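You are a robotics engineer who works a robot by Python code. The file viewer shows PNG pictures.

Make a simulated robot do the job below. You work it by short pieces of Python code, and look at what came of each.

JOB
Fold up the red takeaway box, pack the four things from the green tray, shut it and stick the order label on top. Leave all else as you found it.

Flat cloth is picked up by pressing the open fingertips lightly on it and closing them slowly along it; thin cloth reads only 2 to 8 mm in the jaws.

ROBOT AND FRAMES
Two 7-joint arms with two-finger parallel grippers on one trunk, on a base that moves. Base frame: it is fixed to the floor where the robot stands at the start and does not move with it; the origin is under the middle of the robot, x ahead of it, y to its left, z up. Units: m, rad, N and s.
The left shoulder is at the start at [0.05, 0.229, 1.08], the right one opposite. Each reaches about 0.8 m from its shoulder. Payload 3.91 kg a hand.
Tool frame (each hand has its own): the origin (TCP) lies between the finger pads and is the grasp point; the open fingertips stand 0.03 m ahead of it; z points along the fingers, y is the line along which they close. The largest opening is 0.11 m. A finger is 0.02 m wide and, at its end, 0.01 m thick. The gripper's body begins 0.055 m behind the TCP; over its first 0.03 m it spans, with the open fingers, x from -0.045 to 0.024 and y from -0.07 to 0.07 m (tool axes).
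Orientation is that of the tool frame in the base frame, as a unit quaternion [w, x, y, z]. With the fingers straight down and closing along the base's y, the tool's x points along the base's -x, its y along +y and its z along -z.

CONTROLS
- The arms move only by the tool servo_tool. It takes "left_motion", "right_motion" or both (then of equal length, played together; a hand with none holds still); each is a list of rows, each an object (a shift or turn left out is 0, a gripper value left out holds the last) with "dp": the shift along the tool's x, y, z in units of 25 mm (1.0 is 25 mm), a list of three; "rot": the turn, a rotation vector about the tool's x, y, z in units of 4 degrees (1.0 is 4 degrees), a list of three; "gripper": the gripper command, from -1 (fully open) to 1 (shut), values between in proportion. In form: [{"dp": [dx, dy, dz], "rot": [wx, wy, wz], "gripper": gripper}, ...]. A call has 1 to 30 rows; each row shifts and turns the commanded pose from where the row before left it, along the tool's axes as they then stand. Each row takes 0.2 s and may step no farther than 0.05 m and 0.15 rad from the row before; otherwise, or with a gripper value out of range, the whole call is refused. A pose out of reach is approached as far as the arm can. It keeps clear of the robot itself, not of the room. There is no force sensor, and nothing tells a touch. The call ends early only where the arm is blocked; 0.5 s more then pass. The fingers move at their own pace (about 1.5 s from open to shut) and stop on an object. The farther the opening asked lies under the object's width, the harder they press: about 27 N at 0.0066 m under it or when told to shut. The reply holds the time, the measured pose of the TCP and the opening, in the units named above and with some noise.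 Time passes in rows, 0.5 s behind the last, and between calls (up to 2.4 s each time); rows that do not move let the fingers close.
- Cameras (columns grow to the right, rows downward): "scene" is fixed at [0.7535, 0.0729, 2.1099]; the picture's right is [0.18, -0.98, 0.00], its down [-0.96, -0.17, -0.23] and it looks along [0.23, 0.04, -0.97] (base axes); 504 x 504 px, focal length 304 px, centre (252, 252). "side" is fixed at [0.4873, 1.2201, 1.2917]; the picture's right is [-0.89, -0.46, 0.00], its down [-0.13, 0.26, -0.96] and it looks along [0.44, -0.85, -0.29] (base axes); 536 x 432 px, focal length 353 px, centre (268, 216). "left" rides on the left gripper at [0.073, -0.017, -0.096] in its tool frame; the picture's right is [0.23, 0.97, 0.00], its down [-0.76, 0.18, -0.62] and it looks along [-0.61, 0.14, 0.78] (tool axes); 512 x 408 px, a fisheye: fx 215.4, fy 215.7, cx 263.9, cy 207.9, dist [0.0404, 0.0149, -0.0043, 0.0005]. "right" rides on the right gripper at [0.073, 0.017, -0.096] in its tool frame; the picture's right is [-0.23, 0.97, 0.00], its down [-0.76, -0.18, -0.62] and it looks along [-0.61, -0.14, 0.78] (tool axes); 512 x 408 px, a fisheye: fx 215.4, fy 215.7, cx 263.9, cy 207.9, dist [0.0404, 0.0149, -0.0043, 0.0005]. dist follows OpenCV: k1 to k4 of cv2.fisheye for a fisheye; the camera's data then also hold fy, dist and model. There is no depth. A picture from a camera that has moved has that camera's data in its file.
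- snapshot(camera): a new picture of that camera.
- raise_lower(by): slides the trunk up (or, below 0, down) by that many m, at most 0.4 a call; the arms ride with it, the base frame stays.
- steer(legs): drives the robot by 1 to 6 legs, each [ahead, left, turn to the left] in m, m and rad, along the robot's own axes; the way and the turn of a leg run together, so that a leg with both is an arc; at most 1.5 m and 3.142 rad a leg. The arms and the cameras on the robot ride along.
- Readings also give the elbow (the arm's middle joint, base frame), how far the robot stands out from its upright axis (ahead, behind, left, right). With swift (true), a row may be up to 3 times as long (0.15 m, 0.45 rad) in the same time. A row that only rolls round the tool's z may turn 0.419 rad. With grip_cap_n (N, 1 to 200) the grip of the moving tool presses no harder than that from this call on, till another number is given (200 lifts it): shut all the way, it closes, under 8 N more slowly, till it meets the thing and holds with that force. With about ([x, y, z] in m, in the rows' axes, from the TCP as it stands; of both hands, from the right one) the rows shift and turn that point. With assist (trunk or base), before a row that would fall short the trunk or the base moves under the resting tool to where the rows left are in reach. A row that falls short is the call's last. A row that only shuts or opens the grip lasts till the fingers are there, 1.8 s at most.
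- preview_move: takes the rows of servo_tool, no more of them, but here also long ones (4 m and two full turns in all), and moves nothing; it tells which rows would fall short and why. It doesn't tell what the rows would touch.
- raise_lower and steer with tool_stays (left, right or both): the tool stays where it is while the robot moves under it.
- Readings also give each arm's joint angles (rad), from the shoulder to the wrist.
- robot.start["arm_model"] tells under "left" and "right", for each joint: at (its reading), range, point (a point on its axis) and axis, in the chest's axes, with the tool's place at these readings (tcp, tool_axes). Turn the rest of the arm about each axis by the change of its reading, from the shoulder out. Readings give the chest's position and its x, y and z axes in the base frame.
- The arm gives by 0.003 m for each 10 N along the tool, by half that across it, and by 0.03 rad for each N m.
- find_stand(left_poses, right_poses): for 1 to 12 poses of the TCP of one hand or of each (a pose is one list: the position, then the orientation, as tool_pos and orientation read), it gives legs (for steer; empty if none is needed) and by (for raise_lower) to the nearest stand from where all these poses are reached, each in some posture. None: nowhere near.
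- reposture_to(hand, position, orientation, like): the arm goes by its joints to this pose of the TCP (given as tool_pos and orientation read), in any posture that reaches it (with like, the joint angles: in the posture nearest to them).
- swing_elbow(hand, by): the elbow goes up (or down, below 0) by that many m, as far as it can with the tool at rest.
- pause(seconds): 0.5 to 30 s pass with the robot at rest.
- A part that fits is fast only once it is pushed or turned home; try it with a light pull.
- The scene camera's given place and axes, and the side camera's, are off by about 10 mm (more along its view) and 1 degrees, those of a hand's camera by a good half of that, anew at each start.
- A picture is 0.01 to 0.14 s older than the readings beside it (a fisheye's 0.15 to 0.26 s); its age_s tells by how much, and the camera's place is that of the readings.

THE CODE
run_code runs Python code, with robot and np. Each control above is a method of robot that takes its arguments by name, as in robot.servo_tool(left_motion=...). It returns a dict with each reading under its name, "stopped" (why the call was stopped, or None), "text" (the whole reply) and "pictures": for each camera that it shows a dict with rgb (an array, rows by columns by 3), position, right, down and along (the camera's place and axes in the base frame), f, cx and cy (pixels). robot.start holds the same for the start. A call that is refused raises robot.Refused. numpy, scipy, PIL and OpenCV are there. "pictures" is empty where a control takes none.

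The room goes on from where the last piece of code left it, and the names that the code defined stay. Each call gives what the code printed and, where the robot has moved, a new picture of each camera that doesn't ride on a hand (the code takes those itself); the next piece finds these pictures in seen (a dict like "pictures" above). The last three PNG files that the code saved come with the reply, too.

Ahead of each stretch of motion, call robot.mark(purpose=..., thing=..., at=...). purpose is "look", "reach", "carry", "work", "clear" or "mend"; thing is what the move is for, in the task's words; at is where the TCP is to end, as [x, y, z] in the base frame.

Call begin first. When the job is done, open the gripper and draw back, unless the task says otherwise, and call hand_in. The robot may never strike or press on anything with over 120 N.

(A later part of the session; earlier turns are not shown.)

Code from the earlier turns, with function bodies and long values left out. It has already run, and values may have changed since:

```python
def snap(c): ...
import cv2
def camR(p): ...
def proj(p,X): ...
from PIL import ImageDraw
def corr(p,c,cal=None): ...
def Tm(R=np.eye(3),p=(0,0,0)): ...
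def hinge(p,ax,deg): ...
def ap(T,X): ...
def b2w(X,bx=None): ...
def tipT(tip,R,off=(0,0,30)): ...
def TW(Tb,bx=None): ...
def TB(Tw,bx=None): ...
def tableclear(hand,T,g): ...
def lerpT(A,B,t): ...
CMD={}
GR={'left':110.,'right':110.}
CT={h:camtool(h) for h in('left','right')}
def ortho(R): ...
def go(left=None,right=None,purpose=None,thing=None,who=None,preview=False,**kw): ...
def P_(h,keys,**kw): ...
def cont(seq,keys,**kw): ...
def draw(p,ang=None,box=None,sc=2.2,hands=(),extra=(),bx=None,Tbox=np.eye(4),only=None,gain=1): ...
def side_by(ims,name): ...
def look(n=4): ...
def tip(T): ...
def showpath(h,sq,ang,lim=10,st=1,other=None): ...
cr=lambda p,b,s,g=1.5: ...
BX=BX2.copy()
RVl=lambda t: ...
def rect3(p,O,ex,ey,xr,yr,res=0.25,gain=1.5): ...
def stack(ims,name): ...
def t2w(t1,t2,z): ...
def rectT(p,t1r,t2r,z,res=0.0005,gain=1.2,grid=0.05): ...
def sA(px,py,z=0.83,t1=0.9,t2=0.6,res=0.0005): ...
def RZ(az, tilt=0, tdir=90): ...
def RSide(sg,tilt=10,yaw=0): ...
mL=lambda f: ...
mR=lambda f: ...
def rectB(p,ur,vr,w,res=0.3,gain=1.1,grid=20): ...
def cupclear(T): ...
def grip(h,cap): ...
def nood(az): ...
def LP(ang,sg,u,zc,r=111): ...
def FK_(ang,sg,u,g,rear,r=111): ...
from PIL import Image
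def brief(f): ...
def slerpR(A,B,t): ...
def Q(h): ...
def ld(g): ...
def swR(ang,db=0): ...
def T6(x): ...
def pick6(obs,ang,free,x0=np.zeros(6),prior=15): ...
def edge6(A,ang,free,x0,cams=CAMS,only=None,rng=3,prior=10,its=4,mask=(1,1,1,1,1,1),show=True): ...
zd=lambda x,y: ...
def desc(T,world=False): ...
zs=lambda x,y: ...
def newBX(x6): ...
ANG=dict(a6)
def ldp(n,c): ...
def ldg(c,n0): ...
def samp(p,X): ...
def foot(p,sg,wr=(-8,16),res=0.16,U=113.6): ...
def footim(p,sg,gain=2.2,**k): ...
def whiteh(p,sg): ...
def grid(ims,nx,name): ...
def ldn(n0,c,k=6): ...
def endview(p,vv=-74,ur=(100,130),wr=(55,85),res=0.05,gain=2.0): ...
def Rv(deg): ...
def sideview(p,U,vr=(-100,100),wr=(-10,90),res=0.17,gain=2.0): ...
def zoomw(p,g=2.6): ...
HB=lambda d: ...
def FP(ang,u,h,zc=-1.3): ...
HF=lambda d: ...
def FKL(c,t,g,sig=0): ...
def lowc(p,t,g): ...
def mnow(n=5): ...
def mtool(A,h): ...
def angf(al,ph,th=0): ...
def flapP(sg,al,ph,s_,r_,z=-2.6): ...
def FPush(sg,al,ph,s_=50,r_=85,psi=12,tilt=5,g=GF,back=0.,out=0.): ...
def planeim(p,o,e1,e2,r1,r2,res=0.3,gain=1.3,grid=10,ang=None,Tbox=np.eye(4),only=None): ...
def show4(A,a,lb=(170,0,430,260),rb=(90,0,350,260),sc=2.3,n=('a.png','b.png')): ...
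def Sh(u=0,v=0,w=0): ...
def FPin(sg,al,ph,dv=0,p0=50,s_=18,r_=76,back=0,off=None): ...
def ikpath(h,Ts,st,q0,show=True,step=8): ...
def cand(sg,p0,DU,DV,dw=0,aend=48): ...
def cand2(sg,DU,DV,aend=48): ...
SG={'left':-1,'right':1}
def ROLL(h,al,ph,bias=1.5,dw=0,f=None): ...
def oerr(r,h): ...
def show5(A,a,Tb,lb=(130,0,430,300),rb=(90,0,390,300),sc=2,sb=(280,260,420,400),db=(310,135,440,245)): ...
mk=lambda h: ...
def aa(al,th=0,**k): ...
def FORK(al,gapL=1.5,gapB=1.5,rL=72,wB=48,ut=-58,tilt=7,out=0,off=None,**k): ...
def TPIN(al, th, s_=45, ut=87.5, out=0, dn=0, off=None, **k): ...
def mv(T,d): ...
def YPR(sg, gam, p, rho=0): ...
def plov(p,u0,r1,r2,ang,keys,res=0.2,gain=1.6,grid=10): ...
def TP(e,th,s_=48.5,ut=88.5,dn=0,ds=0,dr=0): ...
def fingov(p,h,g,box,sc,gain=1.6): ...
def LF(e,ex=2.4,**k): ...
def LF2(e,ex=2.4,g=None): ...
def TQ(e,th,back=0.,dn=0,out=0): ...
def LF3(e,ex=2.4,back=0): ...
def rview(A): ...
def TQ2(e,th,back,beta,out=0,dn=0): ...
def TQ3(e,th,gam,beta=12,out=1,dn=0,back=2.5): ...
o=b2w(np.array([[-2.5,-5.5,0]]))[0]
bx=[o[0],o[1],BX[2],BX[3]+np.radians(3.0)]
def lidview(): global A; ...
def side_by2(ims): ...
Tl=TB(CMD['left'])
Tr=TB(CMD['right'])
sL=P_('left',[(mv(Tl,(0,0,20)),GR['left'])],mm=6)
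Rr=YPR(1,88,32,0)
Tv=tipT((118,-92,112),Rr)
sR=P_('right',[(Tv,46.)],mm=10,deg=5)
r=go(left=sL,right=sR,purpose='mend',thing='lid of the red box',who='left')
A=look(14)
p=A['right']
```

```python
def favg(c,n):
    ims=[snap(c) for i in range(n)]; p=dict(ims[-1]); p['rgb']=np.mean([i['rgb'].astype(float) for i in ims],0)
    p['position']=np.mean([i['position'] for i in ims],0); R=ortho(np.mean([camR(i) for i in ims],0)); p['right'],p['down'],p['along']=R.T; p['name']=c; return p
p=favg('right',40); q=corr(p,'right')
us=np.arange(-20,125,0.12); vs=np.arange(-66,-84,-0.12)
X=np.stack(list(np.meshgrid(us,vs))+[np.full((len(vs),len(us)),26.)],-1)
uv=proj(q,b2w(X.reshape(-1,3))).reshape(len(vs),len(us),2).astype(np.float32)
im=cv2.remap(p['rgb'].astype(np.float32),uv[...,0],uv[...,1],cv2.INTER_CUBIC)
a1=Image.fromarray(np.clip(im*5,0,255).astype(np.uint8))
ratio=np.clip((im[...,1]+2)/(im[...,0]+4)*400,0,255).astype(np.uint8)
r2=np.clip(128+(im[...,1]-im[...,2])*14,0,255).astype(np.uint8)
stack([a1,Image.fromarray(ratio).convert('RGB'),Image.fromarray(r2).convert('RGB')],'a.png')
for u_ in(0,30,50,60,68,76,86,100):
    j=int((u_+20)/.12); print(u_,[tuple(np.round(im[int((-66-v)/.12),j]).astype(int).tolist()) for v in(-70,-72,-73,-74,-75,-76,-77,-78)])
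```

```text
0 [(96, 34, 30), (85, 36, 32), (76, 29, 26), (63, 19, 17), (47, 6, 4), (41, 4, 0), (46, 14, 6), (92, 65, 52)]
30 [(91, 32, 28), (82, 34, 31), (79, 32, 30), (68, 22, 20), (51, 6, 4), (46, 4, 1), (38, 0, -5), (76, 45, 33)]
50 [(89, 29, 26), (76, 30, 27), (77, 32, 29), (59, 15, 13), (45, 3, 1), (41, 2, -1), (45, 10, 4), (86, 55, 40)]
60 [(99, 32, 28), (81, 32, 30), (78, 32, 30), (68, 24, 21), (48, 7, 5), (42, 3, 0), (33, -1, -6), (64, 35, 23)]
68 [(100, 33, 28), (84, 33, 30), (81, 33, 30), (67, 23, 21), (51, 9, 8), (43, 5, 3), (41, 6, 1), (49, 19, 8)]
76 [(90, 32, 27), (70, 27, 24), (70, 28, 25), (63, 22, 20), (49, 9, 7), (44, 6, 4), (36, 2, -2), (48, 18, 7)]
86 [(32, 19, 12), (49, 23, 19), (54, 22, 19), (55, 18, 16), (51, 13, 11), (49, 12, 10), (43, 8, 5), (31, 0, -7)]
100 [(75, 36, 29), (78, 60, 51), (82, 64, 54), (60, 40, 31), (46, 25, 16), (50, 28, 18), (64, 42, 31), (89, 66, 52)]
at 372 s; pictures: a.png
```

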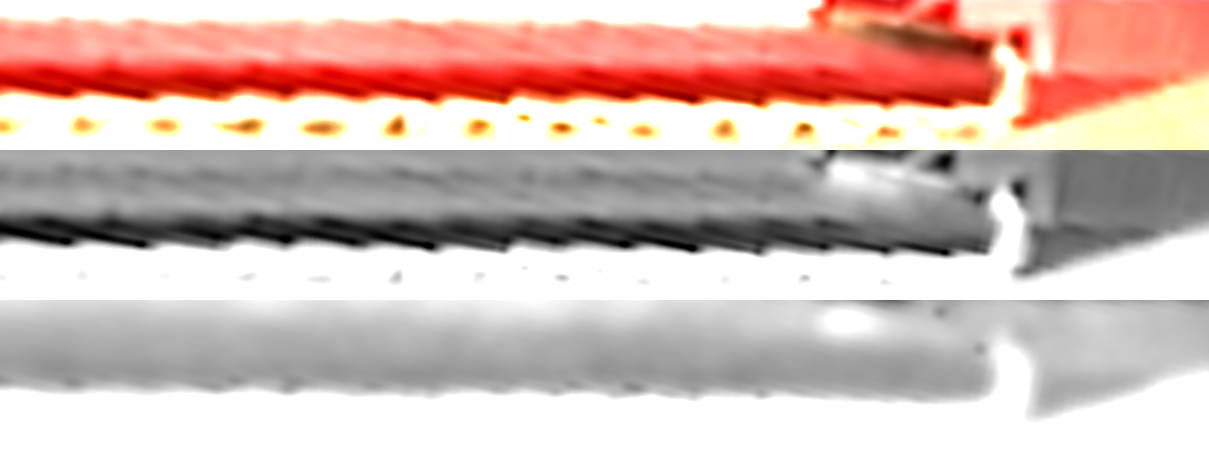

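```python
ANG.update(lid=82.5,tuck=93,B=90,F=88,dL=88,dR=88)
EO={'left':np.array([1.4,-0.4,3.3]),'right':np.array([-0.4,-0.2,1.8])}
def SQZ(h,gap,v=-45,w=87.6):
    sg=SG[h]; return tipT(np.array([sg*(111.2+gap),v,w])-EO[h],YPR(sg,90,7,0))
sL=P_('left',[(tipT((-105,42,95),YPR(-1,91,7,0)),70.),(tipT((-128,-5,93),YPR(-1,90,7,0)),30.),(SQZ('left',12,v=-38,w=89),2.),(SQZ('left',3),0.,.6)],mm=20,rnd=0.7)
sR=P_('right',[(tipT((128,-66,98),YPR(1,89,16,0)),18.),(SQZ('right',10,v=-48,w=89),0.),(SQZ('right',3),0.,.6)],mm=12,deg=4,rnd=0.7)
showpath('left',sL,ANG,lim=10); showpath('right',sR,ANG,lim=10)
r=go(left=sL,right=sR,preview=True)
```

```text
[-60.  55.  85.] 88 {'lid': 'f+:5', 'dL': 'F+:9'} tab 50.5 
[-76.  50.  88.] 82 {'lid': 'f+:5', 'dL': 'F+:7'} tab 54.8 
[-93.  45.  92.] 75 {'lid': 'f+:5', 'dL': 'f+:5'} tab 59.9 
[-107.   35.   94.] 65 {'lid': 'f+:4', 'dL': 'f+:3'} tab 62.7 
[-116.   19.   94.] 50 {'lid': 'f+:9', 'dL': 'f+:10'} tab 62.4 
[-124.    2.   93.] 36 {} tab 61.5 
[-127.  -16.   90.] 21 {} tab 58.9 
[-124.  -33.   87.] 5 {'oL': 'f+:8', 'sL': 'f+:8'} tab 55.3 
[-119.  -42.   85.] 1 {'lid': 'f+:9', 'eFL': 'f+:8', 'oL': 'f+:3', 'sL': 'f-:4', 'iL': 'f+:6'} tab 53.3 
[-116.  -45.   84.] 0 {'lid': 'f+:6', 'eFL': 'f+:6', 'oL': 'f+:3', 'sL': 'f+:3', 'iL': 'f+:2', 'dL': 'f+:7'} tab 52.7 
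[119. -89. 110.] 43 {} tab 103.3 
[121. -84. 107.] 37 {} tab 100.0 
[123. -77. 104.] 30 {} tab 96.3 
[126. -71. 101.] 23 {} tab 90.7 
[127. -64.  97.] 16 {} tab 79.8 
[125. -56.  92.] 9 {} tab 68.3 
[121. -49.  88.] 1 {'oR': 'f-:7', 'sR': 'f-:8', 'iR': 'f-:9'} tab 58.4 
[117. -46.  86.] 0 {'lid': 'f-:8', 'eFR': 'f-:8', 'oR': 'f-:5', 'sR': 'f+:6', 'iR': 'f-:5', 'dR': 'f-:9'} tab 54.7 
[115. -45.  86.] 0 {'lid': 'f-:5', 'eFR': 'f-:8', 'oR': 'f+:5', 'sR': 'f+:5', 'iR': 'f+:3', 'dR': 'f-:6'} tab 54.2 
10 rows; every row is in reach
at 372 s; pictures: scene, side
```

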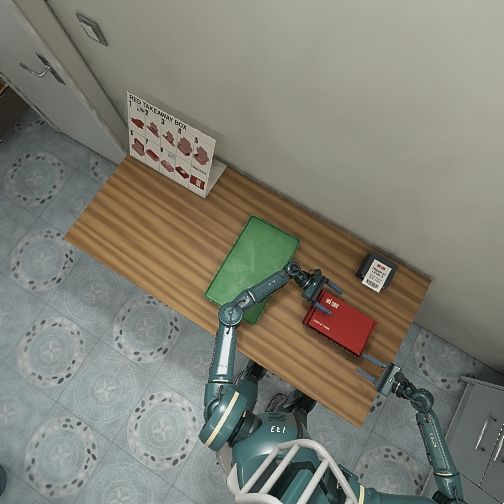

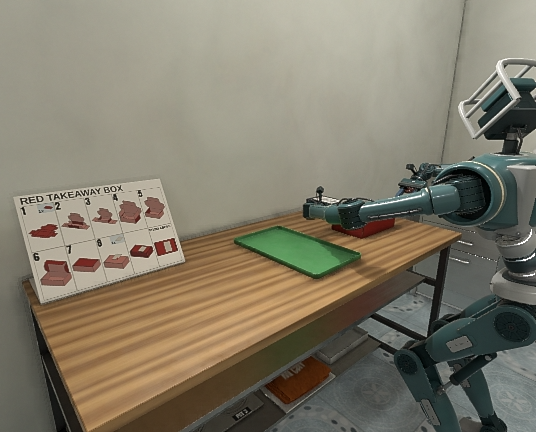

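```python
r=go(left=sL,right=sR,purpose='mend',thing='lid of the red box',who='left')
A=look(8)
for h in('left','right'): print(h,np.round(tip(mtool(A,h)),1))
side_by([cr(A['left'],(140,30,400,270),2.3,1.4),cr(A['right'],(120,30,380,270),2.3,1.4)],'a.png')
stack([planeim(A['left'],(-111,0,0),(0,1,0),(0,0,1),(-90,95),(55,110),res=0.15,gain=1.8,grid=5),planeim(A['right'],(111,0,0),(0,1,0),(0,0,1),(-90,95),(55,110),res=0.15,gain=1.8,grid=5)],'b.png')
```

```text
t=374.7 stopped: None chest [0.313, -0.0698, 1.0746]
left tcpB [-144.7  -45.    89.5] err [ 0.7 -0.4  1.5] 0.2deg open 0.0 [ 1.07  0.99 -1.38  1.58 -0.27  0.94 -1.76]
right tcpB [143.6 -44.   91. ] err [-0.8  0.8  1.5] 0.1deg open 0.0 [ 1.12  0.96 -1.42  1.5  -0.25  1.03 -1.77]
left [-115.1  -45.5   86.2]
right [114.  -43.8  85.7]
at 375 s; pictures: scene, side, a.png, b.png
```

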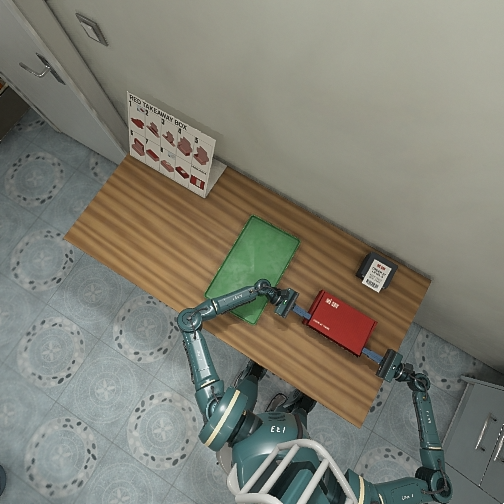

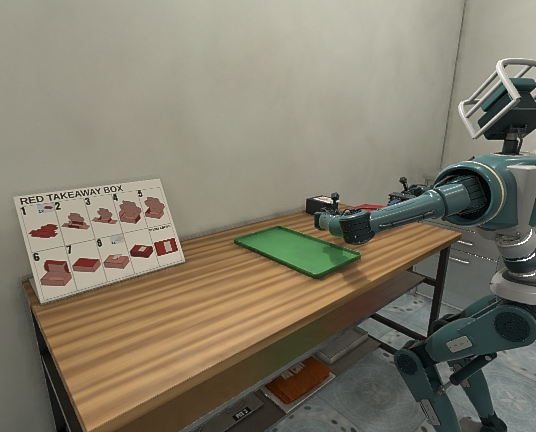

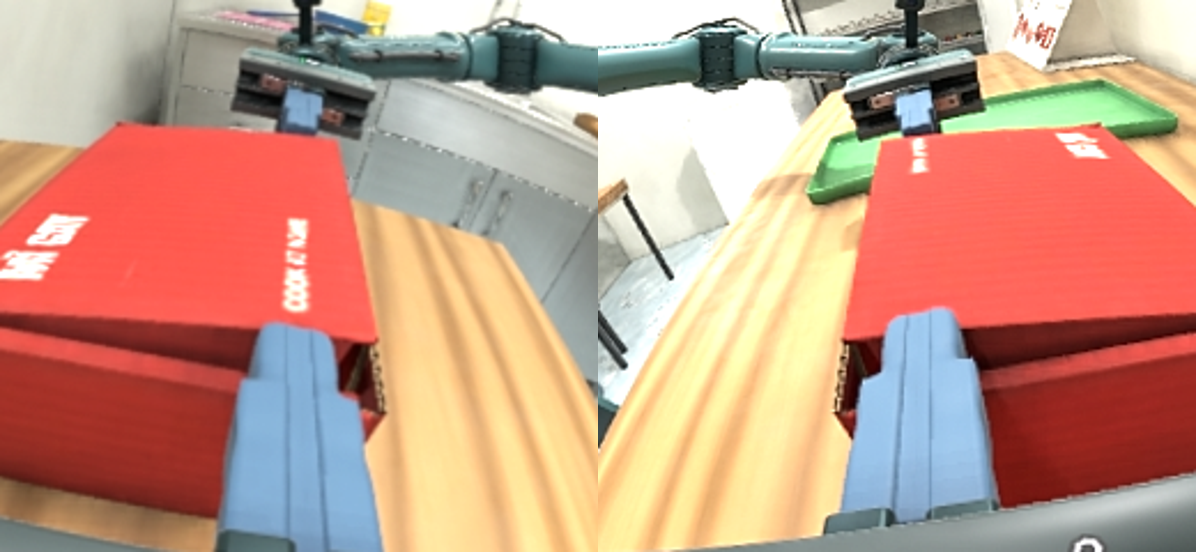

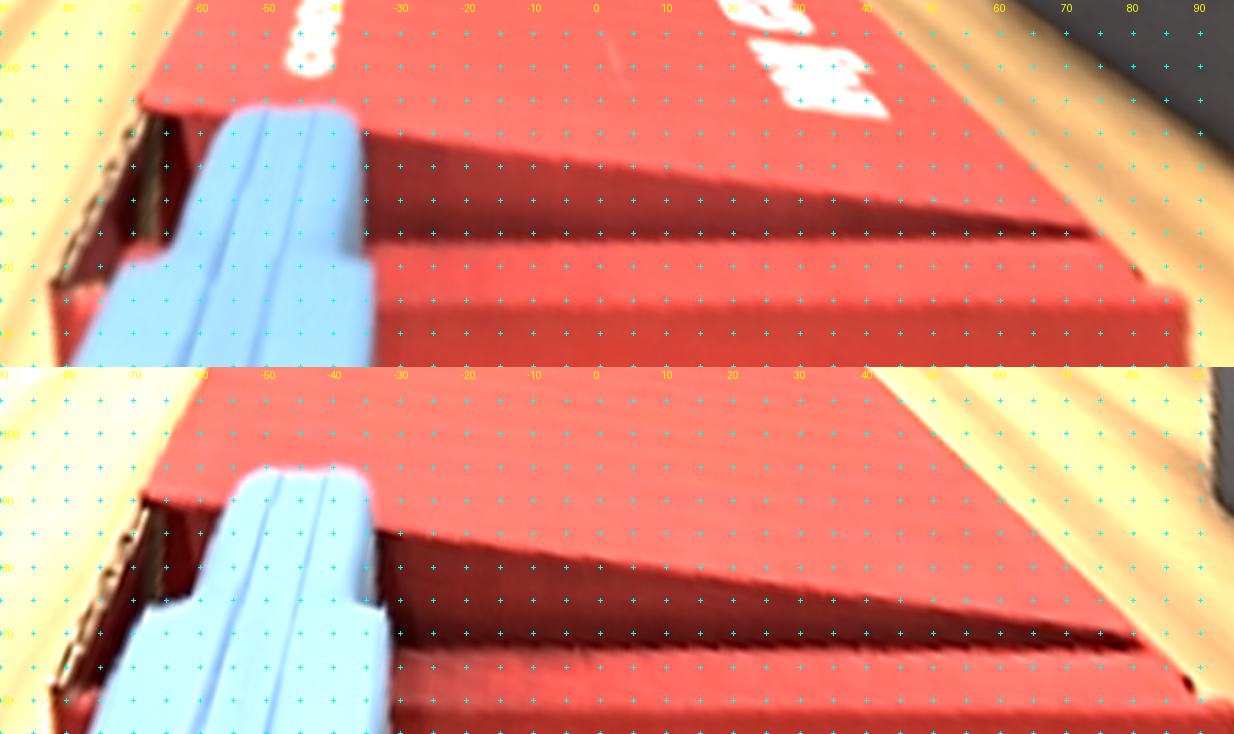

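```python
pl=favg('left',30); pr=favg('right',30)
for pp_,h in((pl,'left'),(pr,'right')): print(np.round(TB(Tm(np.eye(3),corr(pp_,h)['position']))[:3,3],1))
side_by([planeim(pl,(-106,0,0),(0,1,0),(0,0,1),(-88,-56),(52,98),res=0.053,gain=3.2,grid=2),planeim(pr,(105,0,0),(0,1,0),(0,0,1),(-88,-56),(52,98),res=0.053,gain=3.2,grid=2)],'a.png')
```

```text
[-223.4  -26.9  174.5]
[229.1 -26.7 174. ]
at 375 s; pictures: a.png
```

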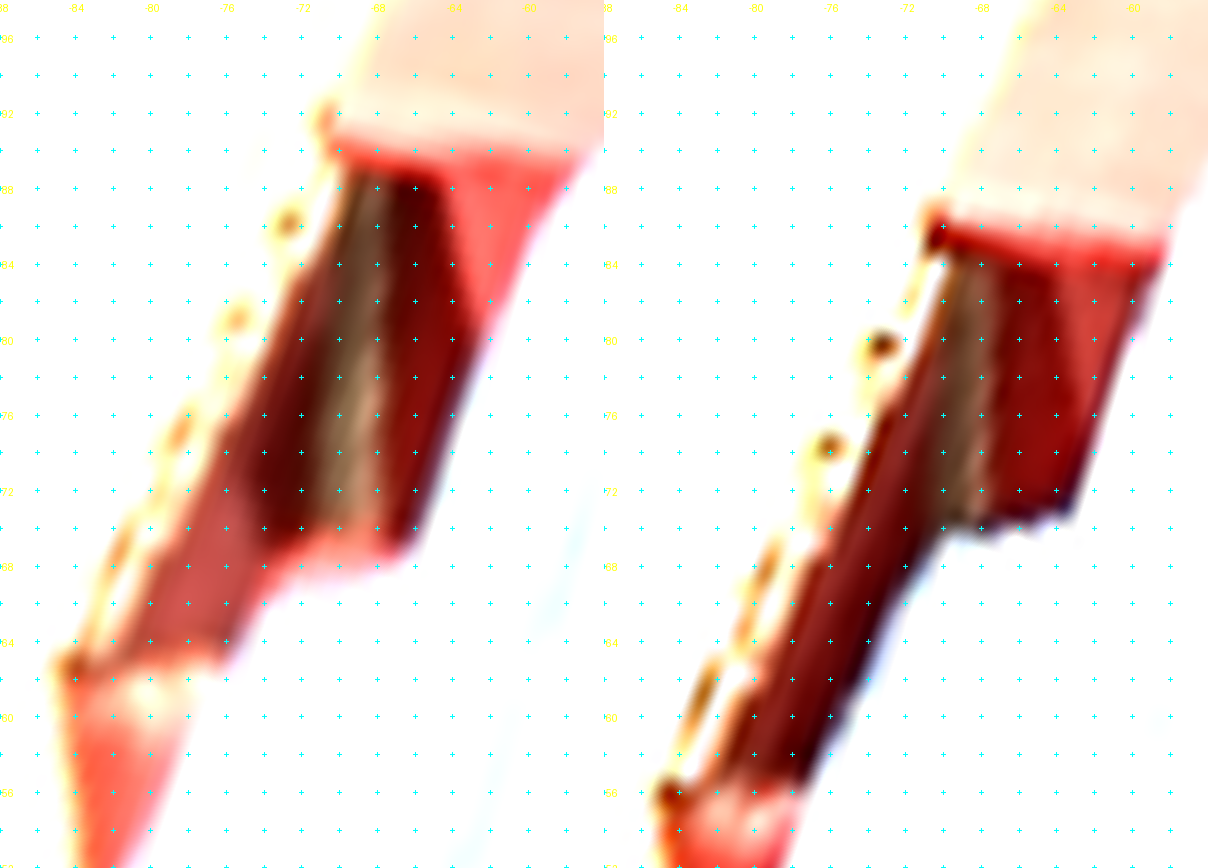

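```python
S0={'left':mv(TB(CMD['left']),(12.3,0.5,0)),'right':mv(TB(CMD['right']),(-3,-0.8,0))}
def TILT(h,d,piv=(78,-2.6)): return hinge((0,piv[0],piv[1]-1.5),(1,0,0),-d)@S0[h]
sq={}
for h in S0:
    Tc=TB(CMD[h]); sq[h]=[(TW(lerpT(Tc,S0[h],t)),0.) for t in((.45,.75,.92,1) if h=='left' else (0,.2,.7,1))]
    sq[h]+=[(TW(TILT(h,d,(78,35))),0.) for d in(1,3.5,6.5,8.5,9.2)]
print(np.round(tip(TB(sq['left'][-1][0])),1))
r=go(left=sq['left'],right=sq['right'],purpose='mend',thing='lid of the red box',who='left')
A=look(8)
for h in('left','right'): print(h,np.round(tip(mtool(A,h)),1))
side_by([cr(A['left'],(100,30,400,290),2,1.4),cr(A['right'],(120,30,420,290),2,1.4)],'a.png')
stack([planeim(A['left'],(-107.5,0,0),(0,1,0),(0,0,1),(-90,110),(45,125),res=0.17,gain=1.8,grid=5),planeim(A['right'],(114,0,0),(0,1,0),(0,0,1),(-90,110),(45,125),res=0.17,gain=1.8,grid=5)],'b.png')
```

```text
[-103.3  -34.4  103.2]
t=376.9 stopped: None chest [0.313, -0.0699, 1.0746]
left tcpB [-135.5  -32.9  108.8] err [-2.4  1.   2. ] 0.4deg open 0.0 [ 1.14  0.96 -1.4   1.55 -0.26  0.95 -1.56]
right tcpB [146.5 -34.8 110.3] err [5.1 0.3 1.8] 0.4deg open 0.0 [ 1.18  0.94 -1.44  1.46 -0.24  1.07 -1.57]
left [-104.5  -33.6  105.3]
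right [115.8 -35.  105.2]
at 377 s; pictures: scene, side, a.png, b.png
```

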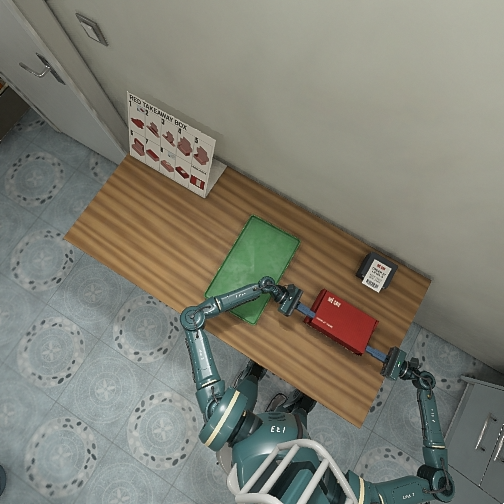

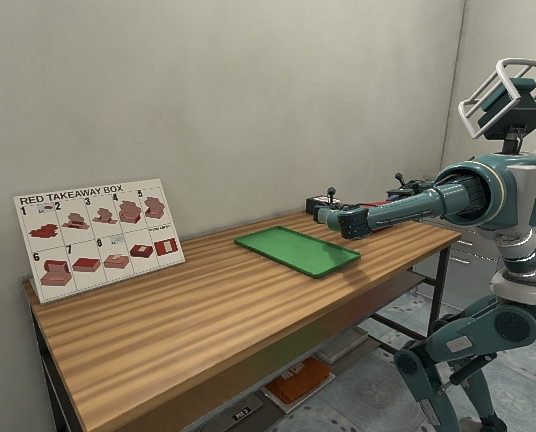

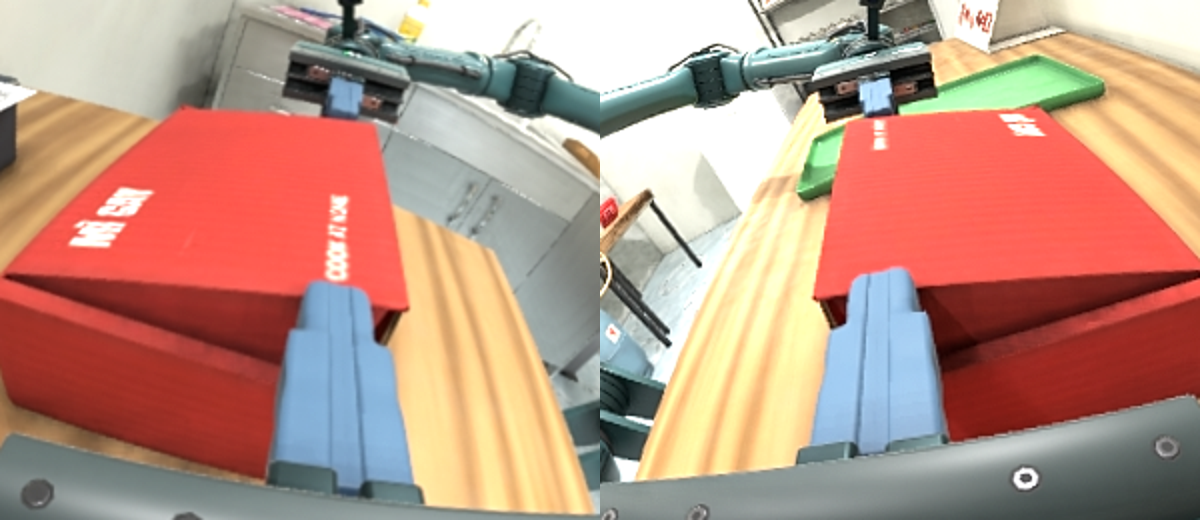

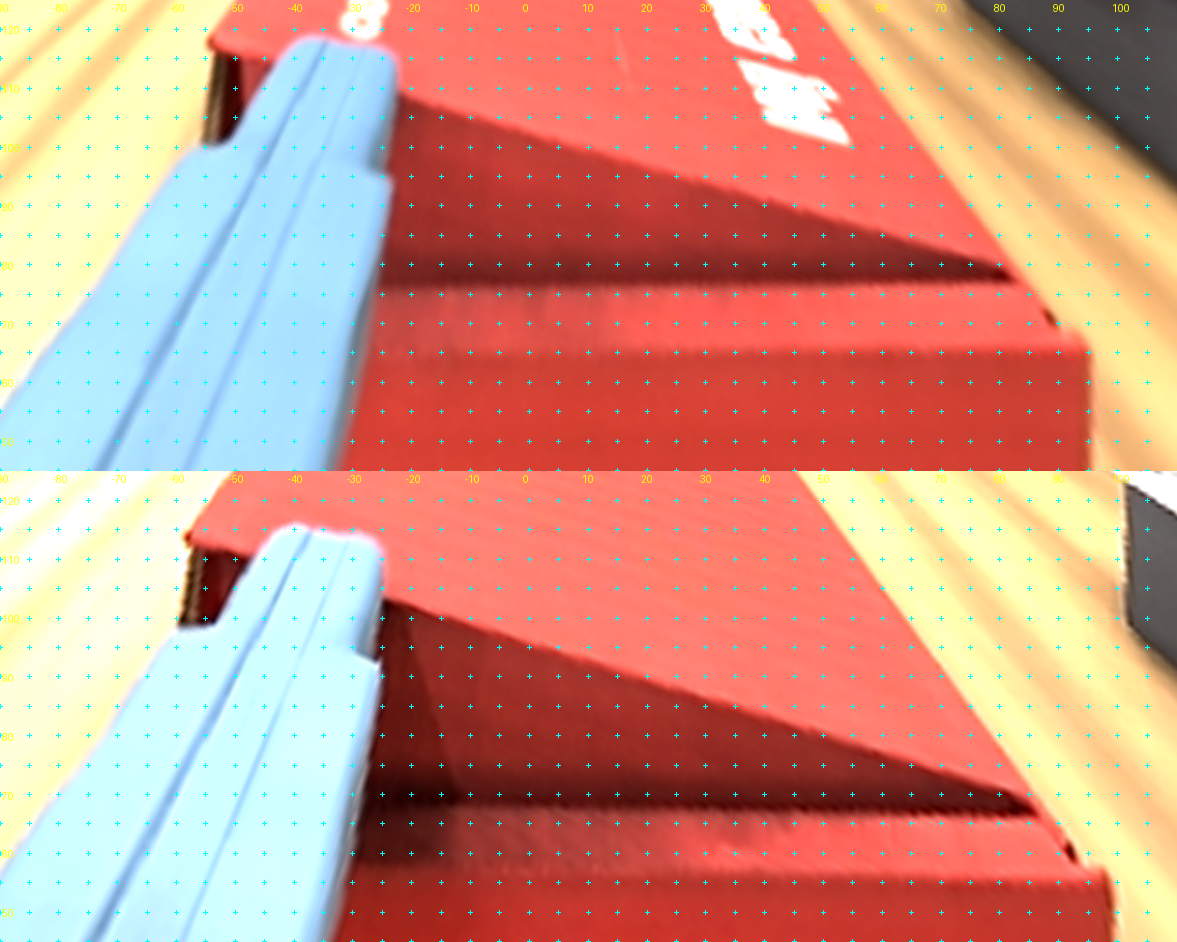

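```python
BX_7=list(BX)
o=b2w(np.array([[5.3,7.3,0]]))[0]; BX[:]=[o[0],o[1],BX[2],BX[3]+np.radians(0.5)]
ANG.update(lid=73.5,tuck=99.5,B=90,F=88)
EO={'left':np.array([0.7,-0.2,1.7]),'right':np.array([-0.8,0.5,1.6])}
RW={'left':YPR(-1,90,12,0),'right':YPR(1,87,30,-9)}
def WG(h,gap,v=-53,w=61): return tipT(np.array([SG[h]*(123.5+gap),v,w])-EO[h],RW[h],off=(10,0,30))
print(np.round(TB(TW(WG('right',0))@CT['right'])[:3,3],1))
sq={}
for h in('left','right'):
    sg=SG[h]; Tc=TB(CMD[h])
    T1=mv(Tc,(sg*14,0,0))
    sq[h]=P_(h,[(T1,0.,.7),(tipT((sg*136,-48,88),slerpR(Tc[:3,:3],RW[h],.5)),0.),(WG(h,11,w=66),0.),(WG(h,3),0.,.7)],mm=13,deg=5,rnd=0.6)
    showpath(h,sq[h],ANG,lim=8)
n=max(len(v) for v in sq.values())
r=go(left=sq['left'],right=sq['right'],preview=True)
assert 'every row' in r['text']
r=go(left=sq['left'],right=sq['right'],purpose='mend',thing='red box: side walls',who='left')
A=look(12)
for h in('left','right'): print(h,np.round(ap(mtool(A,h),[10,0,30])[0],1))
side_by([draw(A['left'],ANG,box=(100,30,400,290),sc=2,gain=1.4),cr(A['right'],(170,40,320,200),4,2.2)],'a.png')
rectB(A['right'],(10,110),(-85,-35),27,res=0.085,gain=3.5,grid=5).save('b.png')
```

```text
[201.  -50.8 178.9]
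[-113.  -41.  103.] 0 {'lid': 'f+:3', 'dL': 'f+:4'} tab 69.1 
[-119.  -41.  103.] 0 {} tab 68.9 
[-127.  -43.   98.] 0 {} tab 65.9 
[-134.  -47.   89.] 0 {} tab 60.1 
[-136.  -49.   79.] 0 {} tab 51.6 
[-137.  -51.   67.] 0 {} tab 41.8 
[-136.  -52.   56.] 0 {} tab 33.0 
[-132.  -53.   51.] 0 {} tab 28.5 
[-129.  -53.   50.] 0 {} tab 26.8 
[110. -44. 105.] 0 {'lid': 'f-:0', 'dR': 'f-:1'} tab 70.8 
[117. -44. 104.] 0 {'lid': 'f-:7'} tab 71.0 
[124. -45. 101.] 0 {} tab 72.2 
[129. -46.  95.] 0 {} tab 74.2 
[134. -48.  89.] 0 {} tab 76.0 
[137. -49.  79.] 0 {} tab 71.2 
[139. -51.  68.] 0 {} tab 60.0 
[139. -52.  58.] 0 {} tab 49.7 
[135. -52.  53.] 0 {} tab 44.3 
[132. -52.  51.] 0 {'oR': 'f+:8'} tab 42.4 
10 rows; every row is in reach
t=379.2 stopped: None chest [0.3137, -0.0708, 1.0754]
left tcpB [-157.8  -53.3   58.5] err [ 0.8 -0.5  2.7] 0.3deg open 0.0 [ 1.04  0.99 -1.39  1.56 -0.35  0.93 -1.75]
right tcpB [158.7 -53.5  67.2] err [0.5 0.  1.4] 0.3deg open 0.0 [ 1.32  1.02 -1.57  1.6  -0.65  0.93 -1.6 ]
left [-126.4  -52.2   61.3]
right [128.6 -52.1  58.5]
at 379 s; pictures: scene, side, a.png, b.png
```

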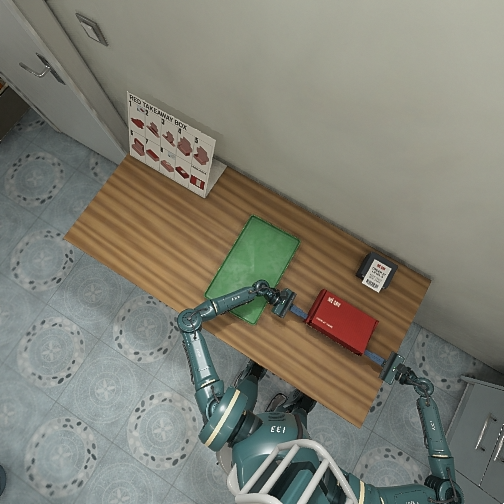

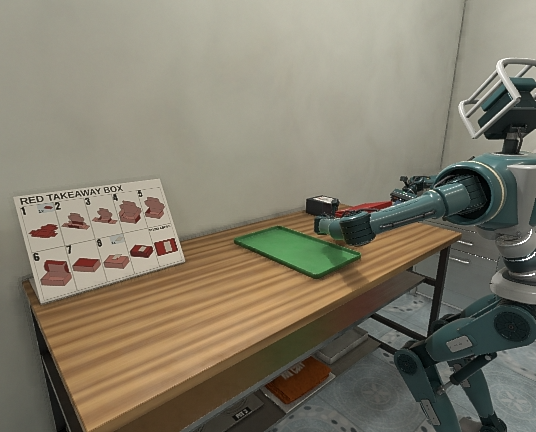

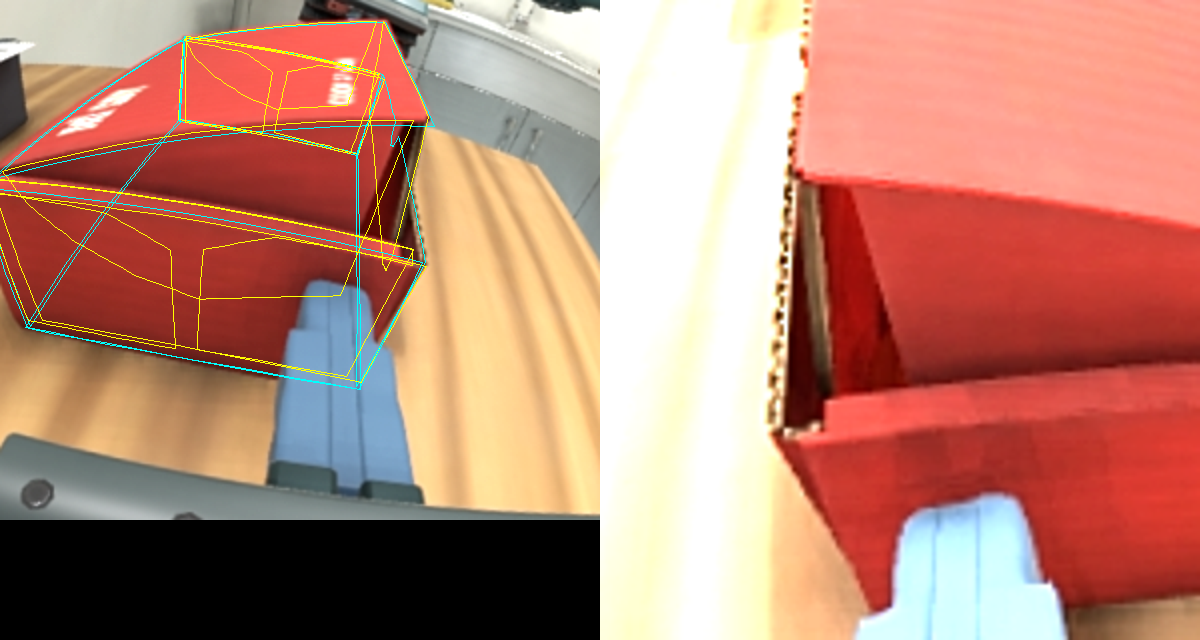

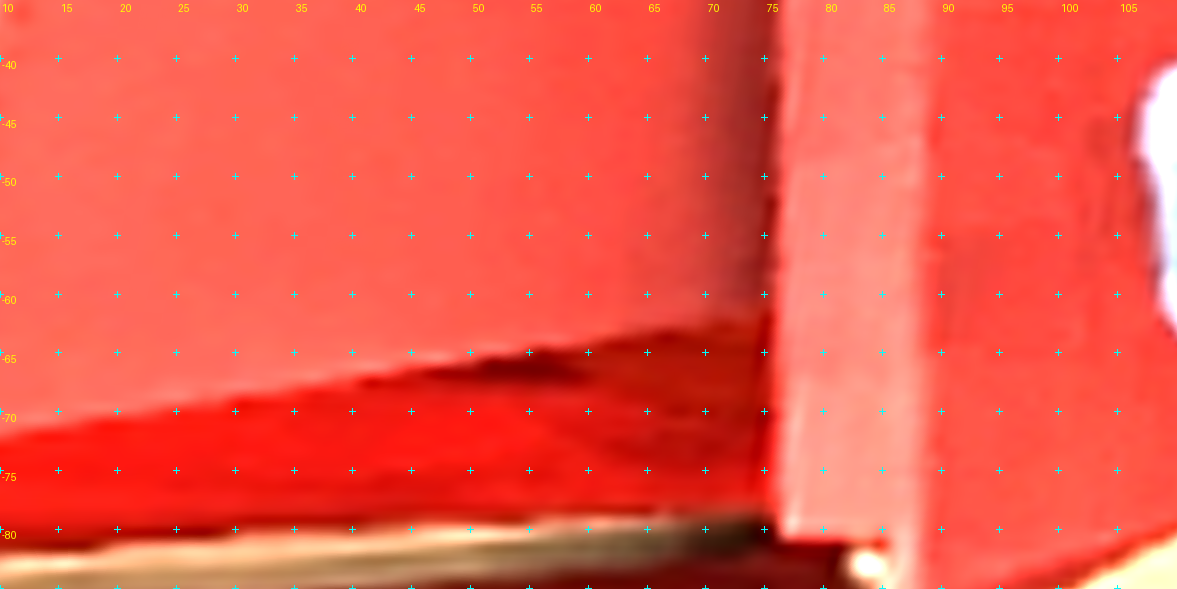

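```python
def slot(Tb=np.eye(4),name='b.png',n=30):
    p=favg('right',n); q=corr(p,'right')
    us=np.arange(10,95,0.075); vs=np.arange(-52,-85,-0.075)
    X=np.stack(list(np.meshgrid(us,vs))+[np.full((len(vs),len(us)),27.)],-1)
    uv=proj(q,b2w(ap(Tb,X.reshape(-1,3)))).reshape(len(vs),len(us),2).astype(np.float32)
    im=cv2.remap(p['rgb'].astype(np.float32),uv[...,0],uv[...,1],cv2.INTER_CUBIC)
    a1=Image.fromarray(np.clip(255*(np.clip(im,0,255)/110)**0.6,0,255).astype(np.uint8))
    a2=Image.fromarray(np.clip(100+(im[...,1]-im[...,2])*28,0,255).astype(np.uint8)).convert('RGB')
    for I in(a1,a2):
        d=ImageDraw.Draw(I)
        for u_ in range(20,95,10): d.text(((u_-10)/.075,2),str(u_),fill=(0,255,255))
        for v in range(-55,-85,-5): d.text((2,(-52-v)/.075-5),str(v),fill=(0,255,255))
    stack([a1,a2],name)
    for u_,v in((68,-66),(68,-70),(62,-70),(45,-73),(30,-74)): print((u_,v),np.round(im[int((-52-v)/.075),int((u_-10)/.075)],1),end=' ')
slot()
```

```text
(68, -66) [50.2  6.1  1.8] (68, -70) [48.6  2.5 -0. ] (62, -70) [63.5  6.9  4.6] (45, -73) [73.9  7.4  5.3] (30, -74) [72.4  7.9  5.6]
at 379 s; pictures: b.png
```

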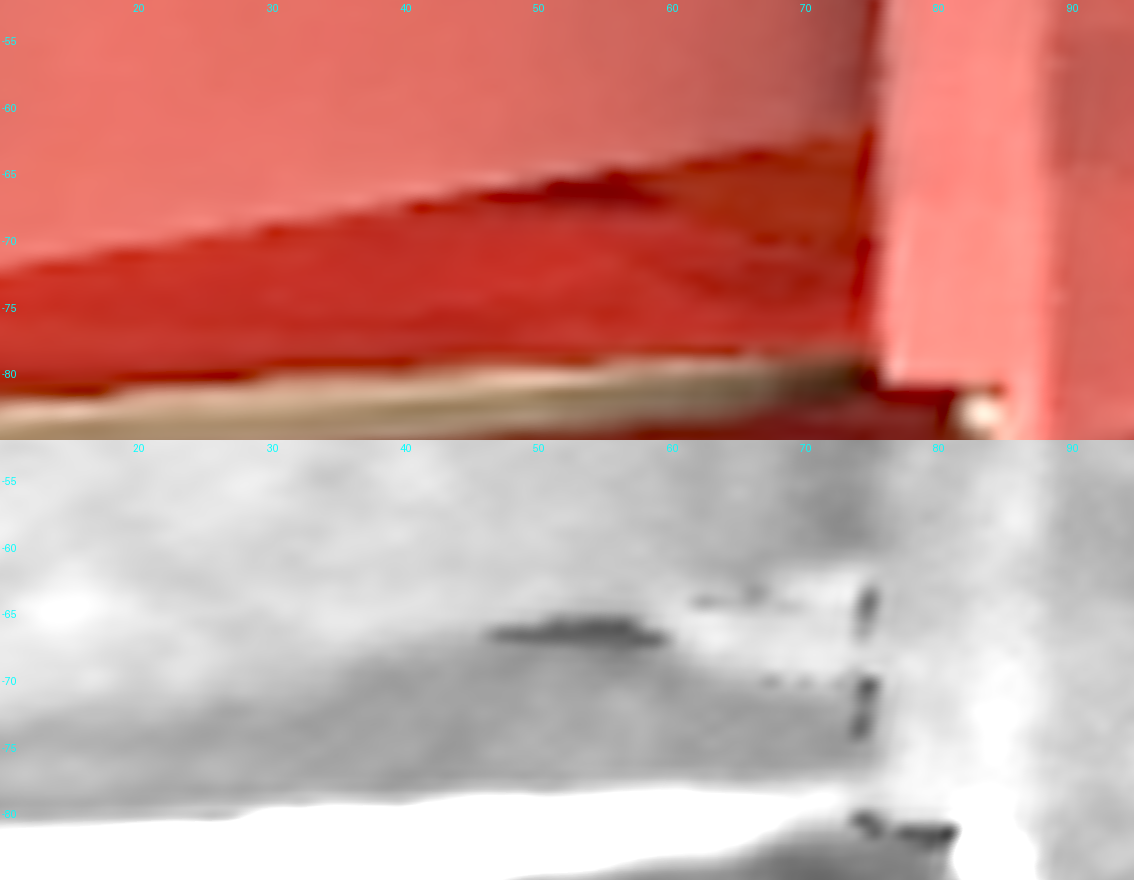

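```python
S0={'left':mv(TB(CMD['left']),(6.0,0,0)),'right':mv(TB(CMD['right']),(-8,0,1.3))}
def TILT(h,d): return hinge((0,78.4,-4.3),(1,0,0),-d)@S0[h]
sq={}
for h in S0:
    Tc=TB(CMD[h]); sq[h]=[(TW(lerpT(Tc,S0[h],t)),0.) for t in(.5,.85,1)]
    sq[h]+=[(TW(TILT(h,d)),0.) for d in(1.5,5,10,15,20,24.5,28.5,32,34.5,36)]
print([tableclear(h,TILT(h,d),0) for h in S0 for d in(0,20,36,46)])
r=go(left=sq['left']+[(TW(TILT('left',46)),0.)],right=sq['right']+[(TW(TILT('right',46)),0.)],preview=True)
assert 'every row' in r['text']
r=go(left=sq['left'],right=sq['right'],purpose='mend',thing='red box: settle the cups away from the front wall',who='left')
A=look(8); TBX=hinge((0,78.4,-2.6),(1,0,0),-36)
side_by([draw(A['left'],ANG,box=(100,30,400,290),sc=2,gain=1.4,Tbox=TBX),cr(A['right'],(170,40,320,200),4,2.2)],'a.png')
slot(TBX)
```

```text
[np.float64(26.8), np.float64(63.7), np.float64(73.2), np.float64(76.0), np.float64(43.7), np.float64(84.3), np.float64(105.7), np.float64(104.1)]
14 rows; every row is in reach
t=382.2 stopped: None chest [0.3123, -0.07, 1.0716]
left tcpB [-153.4    6.9  123.7] err [-0.7 -0.6  2.3] 0.4deg open 0.0 [ 1.32  0.81 -1.53  1.24 -0.23  1.2  -1.07]
right tcpB [151.9  13.3 131.8] err [ 1.7 -0.3  0.7] 0.5deg open 0.0 [ 1.5   0.63 -1.64  0.94 -0.43  1.52 -1.13]
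(68, -66) [17.7  0.2  0.1] (68, -70) [40.1  2.5  1.5] (62, -70) [40.4  2.7  1.3] (45, -73) [45.1  3.8  2.1] (30, -74) [47.5  4.6  2.6]
at 382 s; pictures: scene, side, a.png, b.png
```

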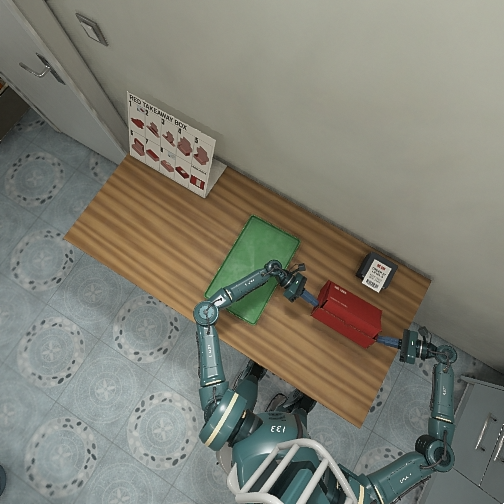

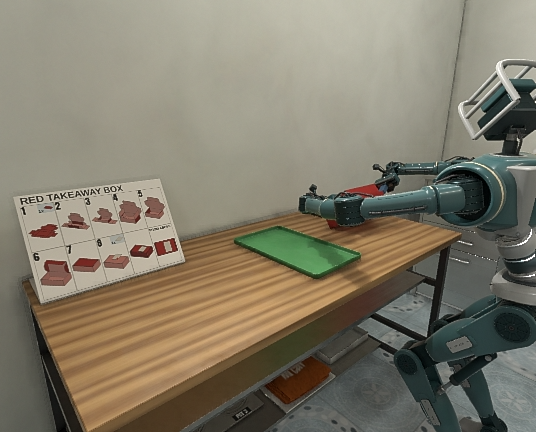

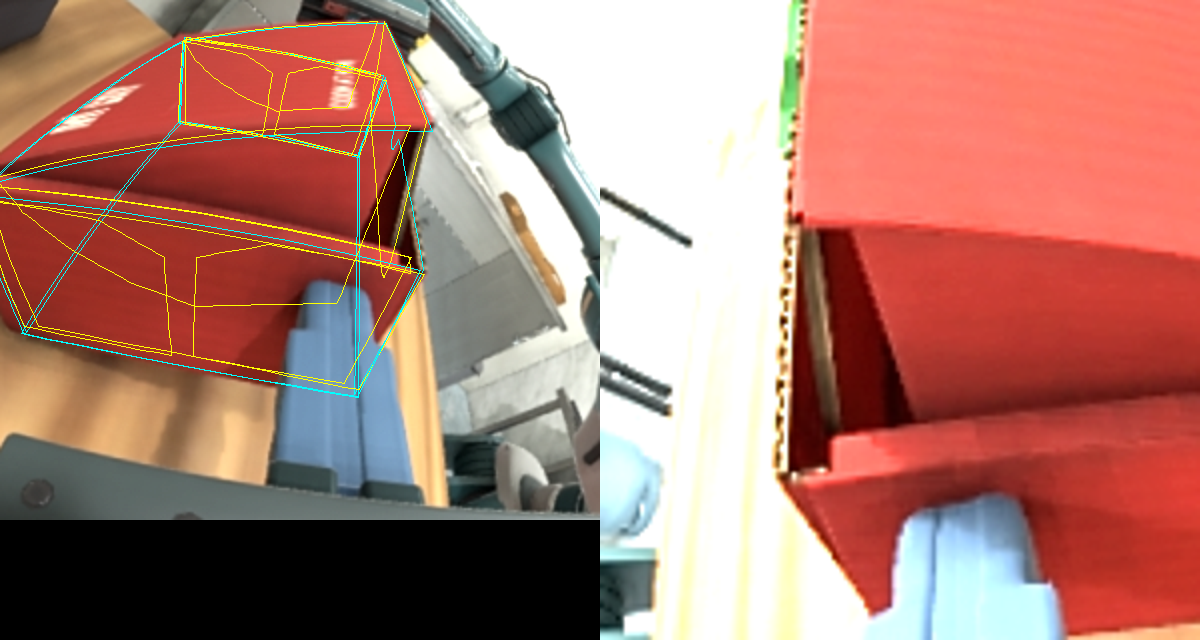

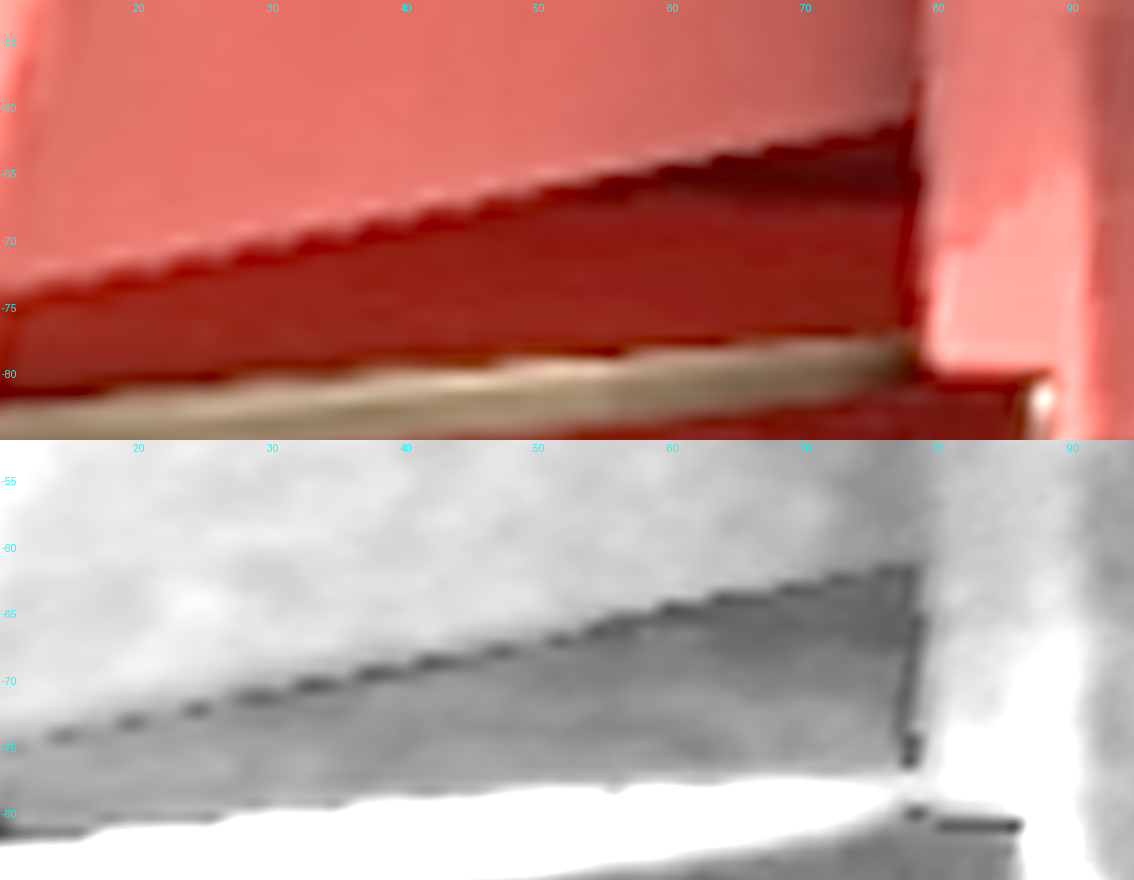

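```python
sq={h:[(TW(TILT(h,d)),0.) for d in(34.5,31,26,21,16,11,6.5,3,.8,0)] for h in S0}
def LPRESS(w,v=-52,u=-62,pitch=27): return tipT((u-0.7,v,w-2.3),YPR(-1,90,pitch,0),off=(-10,0,30))
sL=cont(sq['left'],[(mv(S0['left'],(-17,0,6)),0.,.7),(LPRESS(108,u=-140,v=-50,pitch=20),0.),(LPRESS(124,u=-105,v=-48,pitch=25),0.),(LPRESS(117,v=-47),0.)],mm=20,rnd=0.6)
sR=cont(sq['right'],[(mv(S0['right'],(20,0,5)),0.,.7),(tipT((160,-45,100),YPR(1,84,26,0)),30.)],mm=14,rnd=0.6)
showpath('left',sL[10:],ANG,lim=9); showpath('right',sR[10:],ANG,lim=9)
r=go(left=sL,right=sR,preview=True)
assert 'every row' in r['text']
r=go(left=sL,right=sR,purpose='reach',thing='lid of the red box',who='left')
sL=P_('left',[(LPRESS(95,v=-50.5),0.),(LPRESS(68.5,v=-53),0.,.8)],mm=9)
r=go(left=sL,purpose='work',thing='lid of the red box: press it shut')
A=look(10)
print('finger',np.round(ap(mtool(A,'left'),[-10,0,30])[0],1),oerr(r,'left'))
side_by([cr(A['left'],(100,30,400,290),2,1.4),cr(A['right'],(120,30,420,290),2,1.4)],'a.png')
stack([planeim(A['right'],(111,0,0),(0,1,0),(0,0,1),(-90,95),(50,105),res=0.15,gain=1.8,grid=5),rectB(A['scene'],(-150,150),(-100,100),72,res=0.35,gain=1.5)],'b.png')
```

```text
[-129.  -53.   51.] 0 {'oL': 'f+:8'} tab 28.7 
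[-137.  -53.   57.] 0 {} tab 34.8 
[-139.  -52.   71.] 0 {} tab 51.9 
[-139.  -51.   88.] 0 {} tab 73.3 
[-138.  -50.  105.] 0 {} tab 94.6 
[-130.  -50.  118.] 0 {} tab 110.0 
[-114.  -49.  125.] 0 {} tab 117.5 
[-98. -48. 129.] 0 {} tab 121.6 
[-80. -47. 127.] 0 {'lid': 'f+:9', 'tuck': 'f+:9'} tab 119.7 
[-65. -47. 125.] 0 {'lid': 'f+:6', 'tuck': 'f+:8'} tab 117.4 
[-58. -47. 124.] 0 {'lid': 'f+:5', 'tuck': 'f+:8'} tab 116.2 
[128. -52.  53.] 0 {'eFR': 'f+:6', 'oR': 'f+:4', 'sR': 'f+:8', 'iR': 'f+:8'} tab 44.8 
[136. -52.  55.] 0 {} tab 46.7 
[144. -52.  60.] 1 {} tab 51.6 
[150. -50.  72.] 10 {} tab 62.9 
[154. -48.  84.] 19 {} tab 76.1 
[158. -46.  95.] 26 {} tab 87.0 
[160. -45. 100.] 30 {} tab 92.5 
21 rows; every row is in reach
t=386.7 stopped: None chest [0.3142, -0.0701, 1.0737]
left tcpB [-83.9 -47.4 139. ] err [ 1.  -0.4  1.8] 0.3deg open 0.0 [ 1.46  0.88 -1.57  1.74 -0.7   0.76 -1.14]
right tcpB [185.3 -49.9 115.8] err [-1.5 -2.1  2.6] 0.3deg open 29.9 [ 1.39  1.1  -1.56  1.62 -0.55  0.97 -1.43]
t=388.6 stopped: None chest [0.314, -0.0701, 1.0738]
left tcpB [-83.2 -54.4  91.8] err [ 1.7 -1.4  3.1] 0.4deg open 0.0 [ 1.35  0.88 -1.57  1.73 -0.72  0.72 -1.24]
right tcpB [185.2 -50.1 115.9] err [-1.6 -2.3  2.7] 0.3deg open 29.9 [ 1.39  1.1  -1.56  1.62 -0.55  0.97 -1.43]
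finger [-61.7 -54.4  68.6] [ 0.03 -0.26  0.28]
at 389 s; pictures: scene, side, a.png, b.png
```

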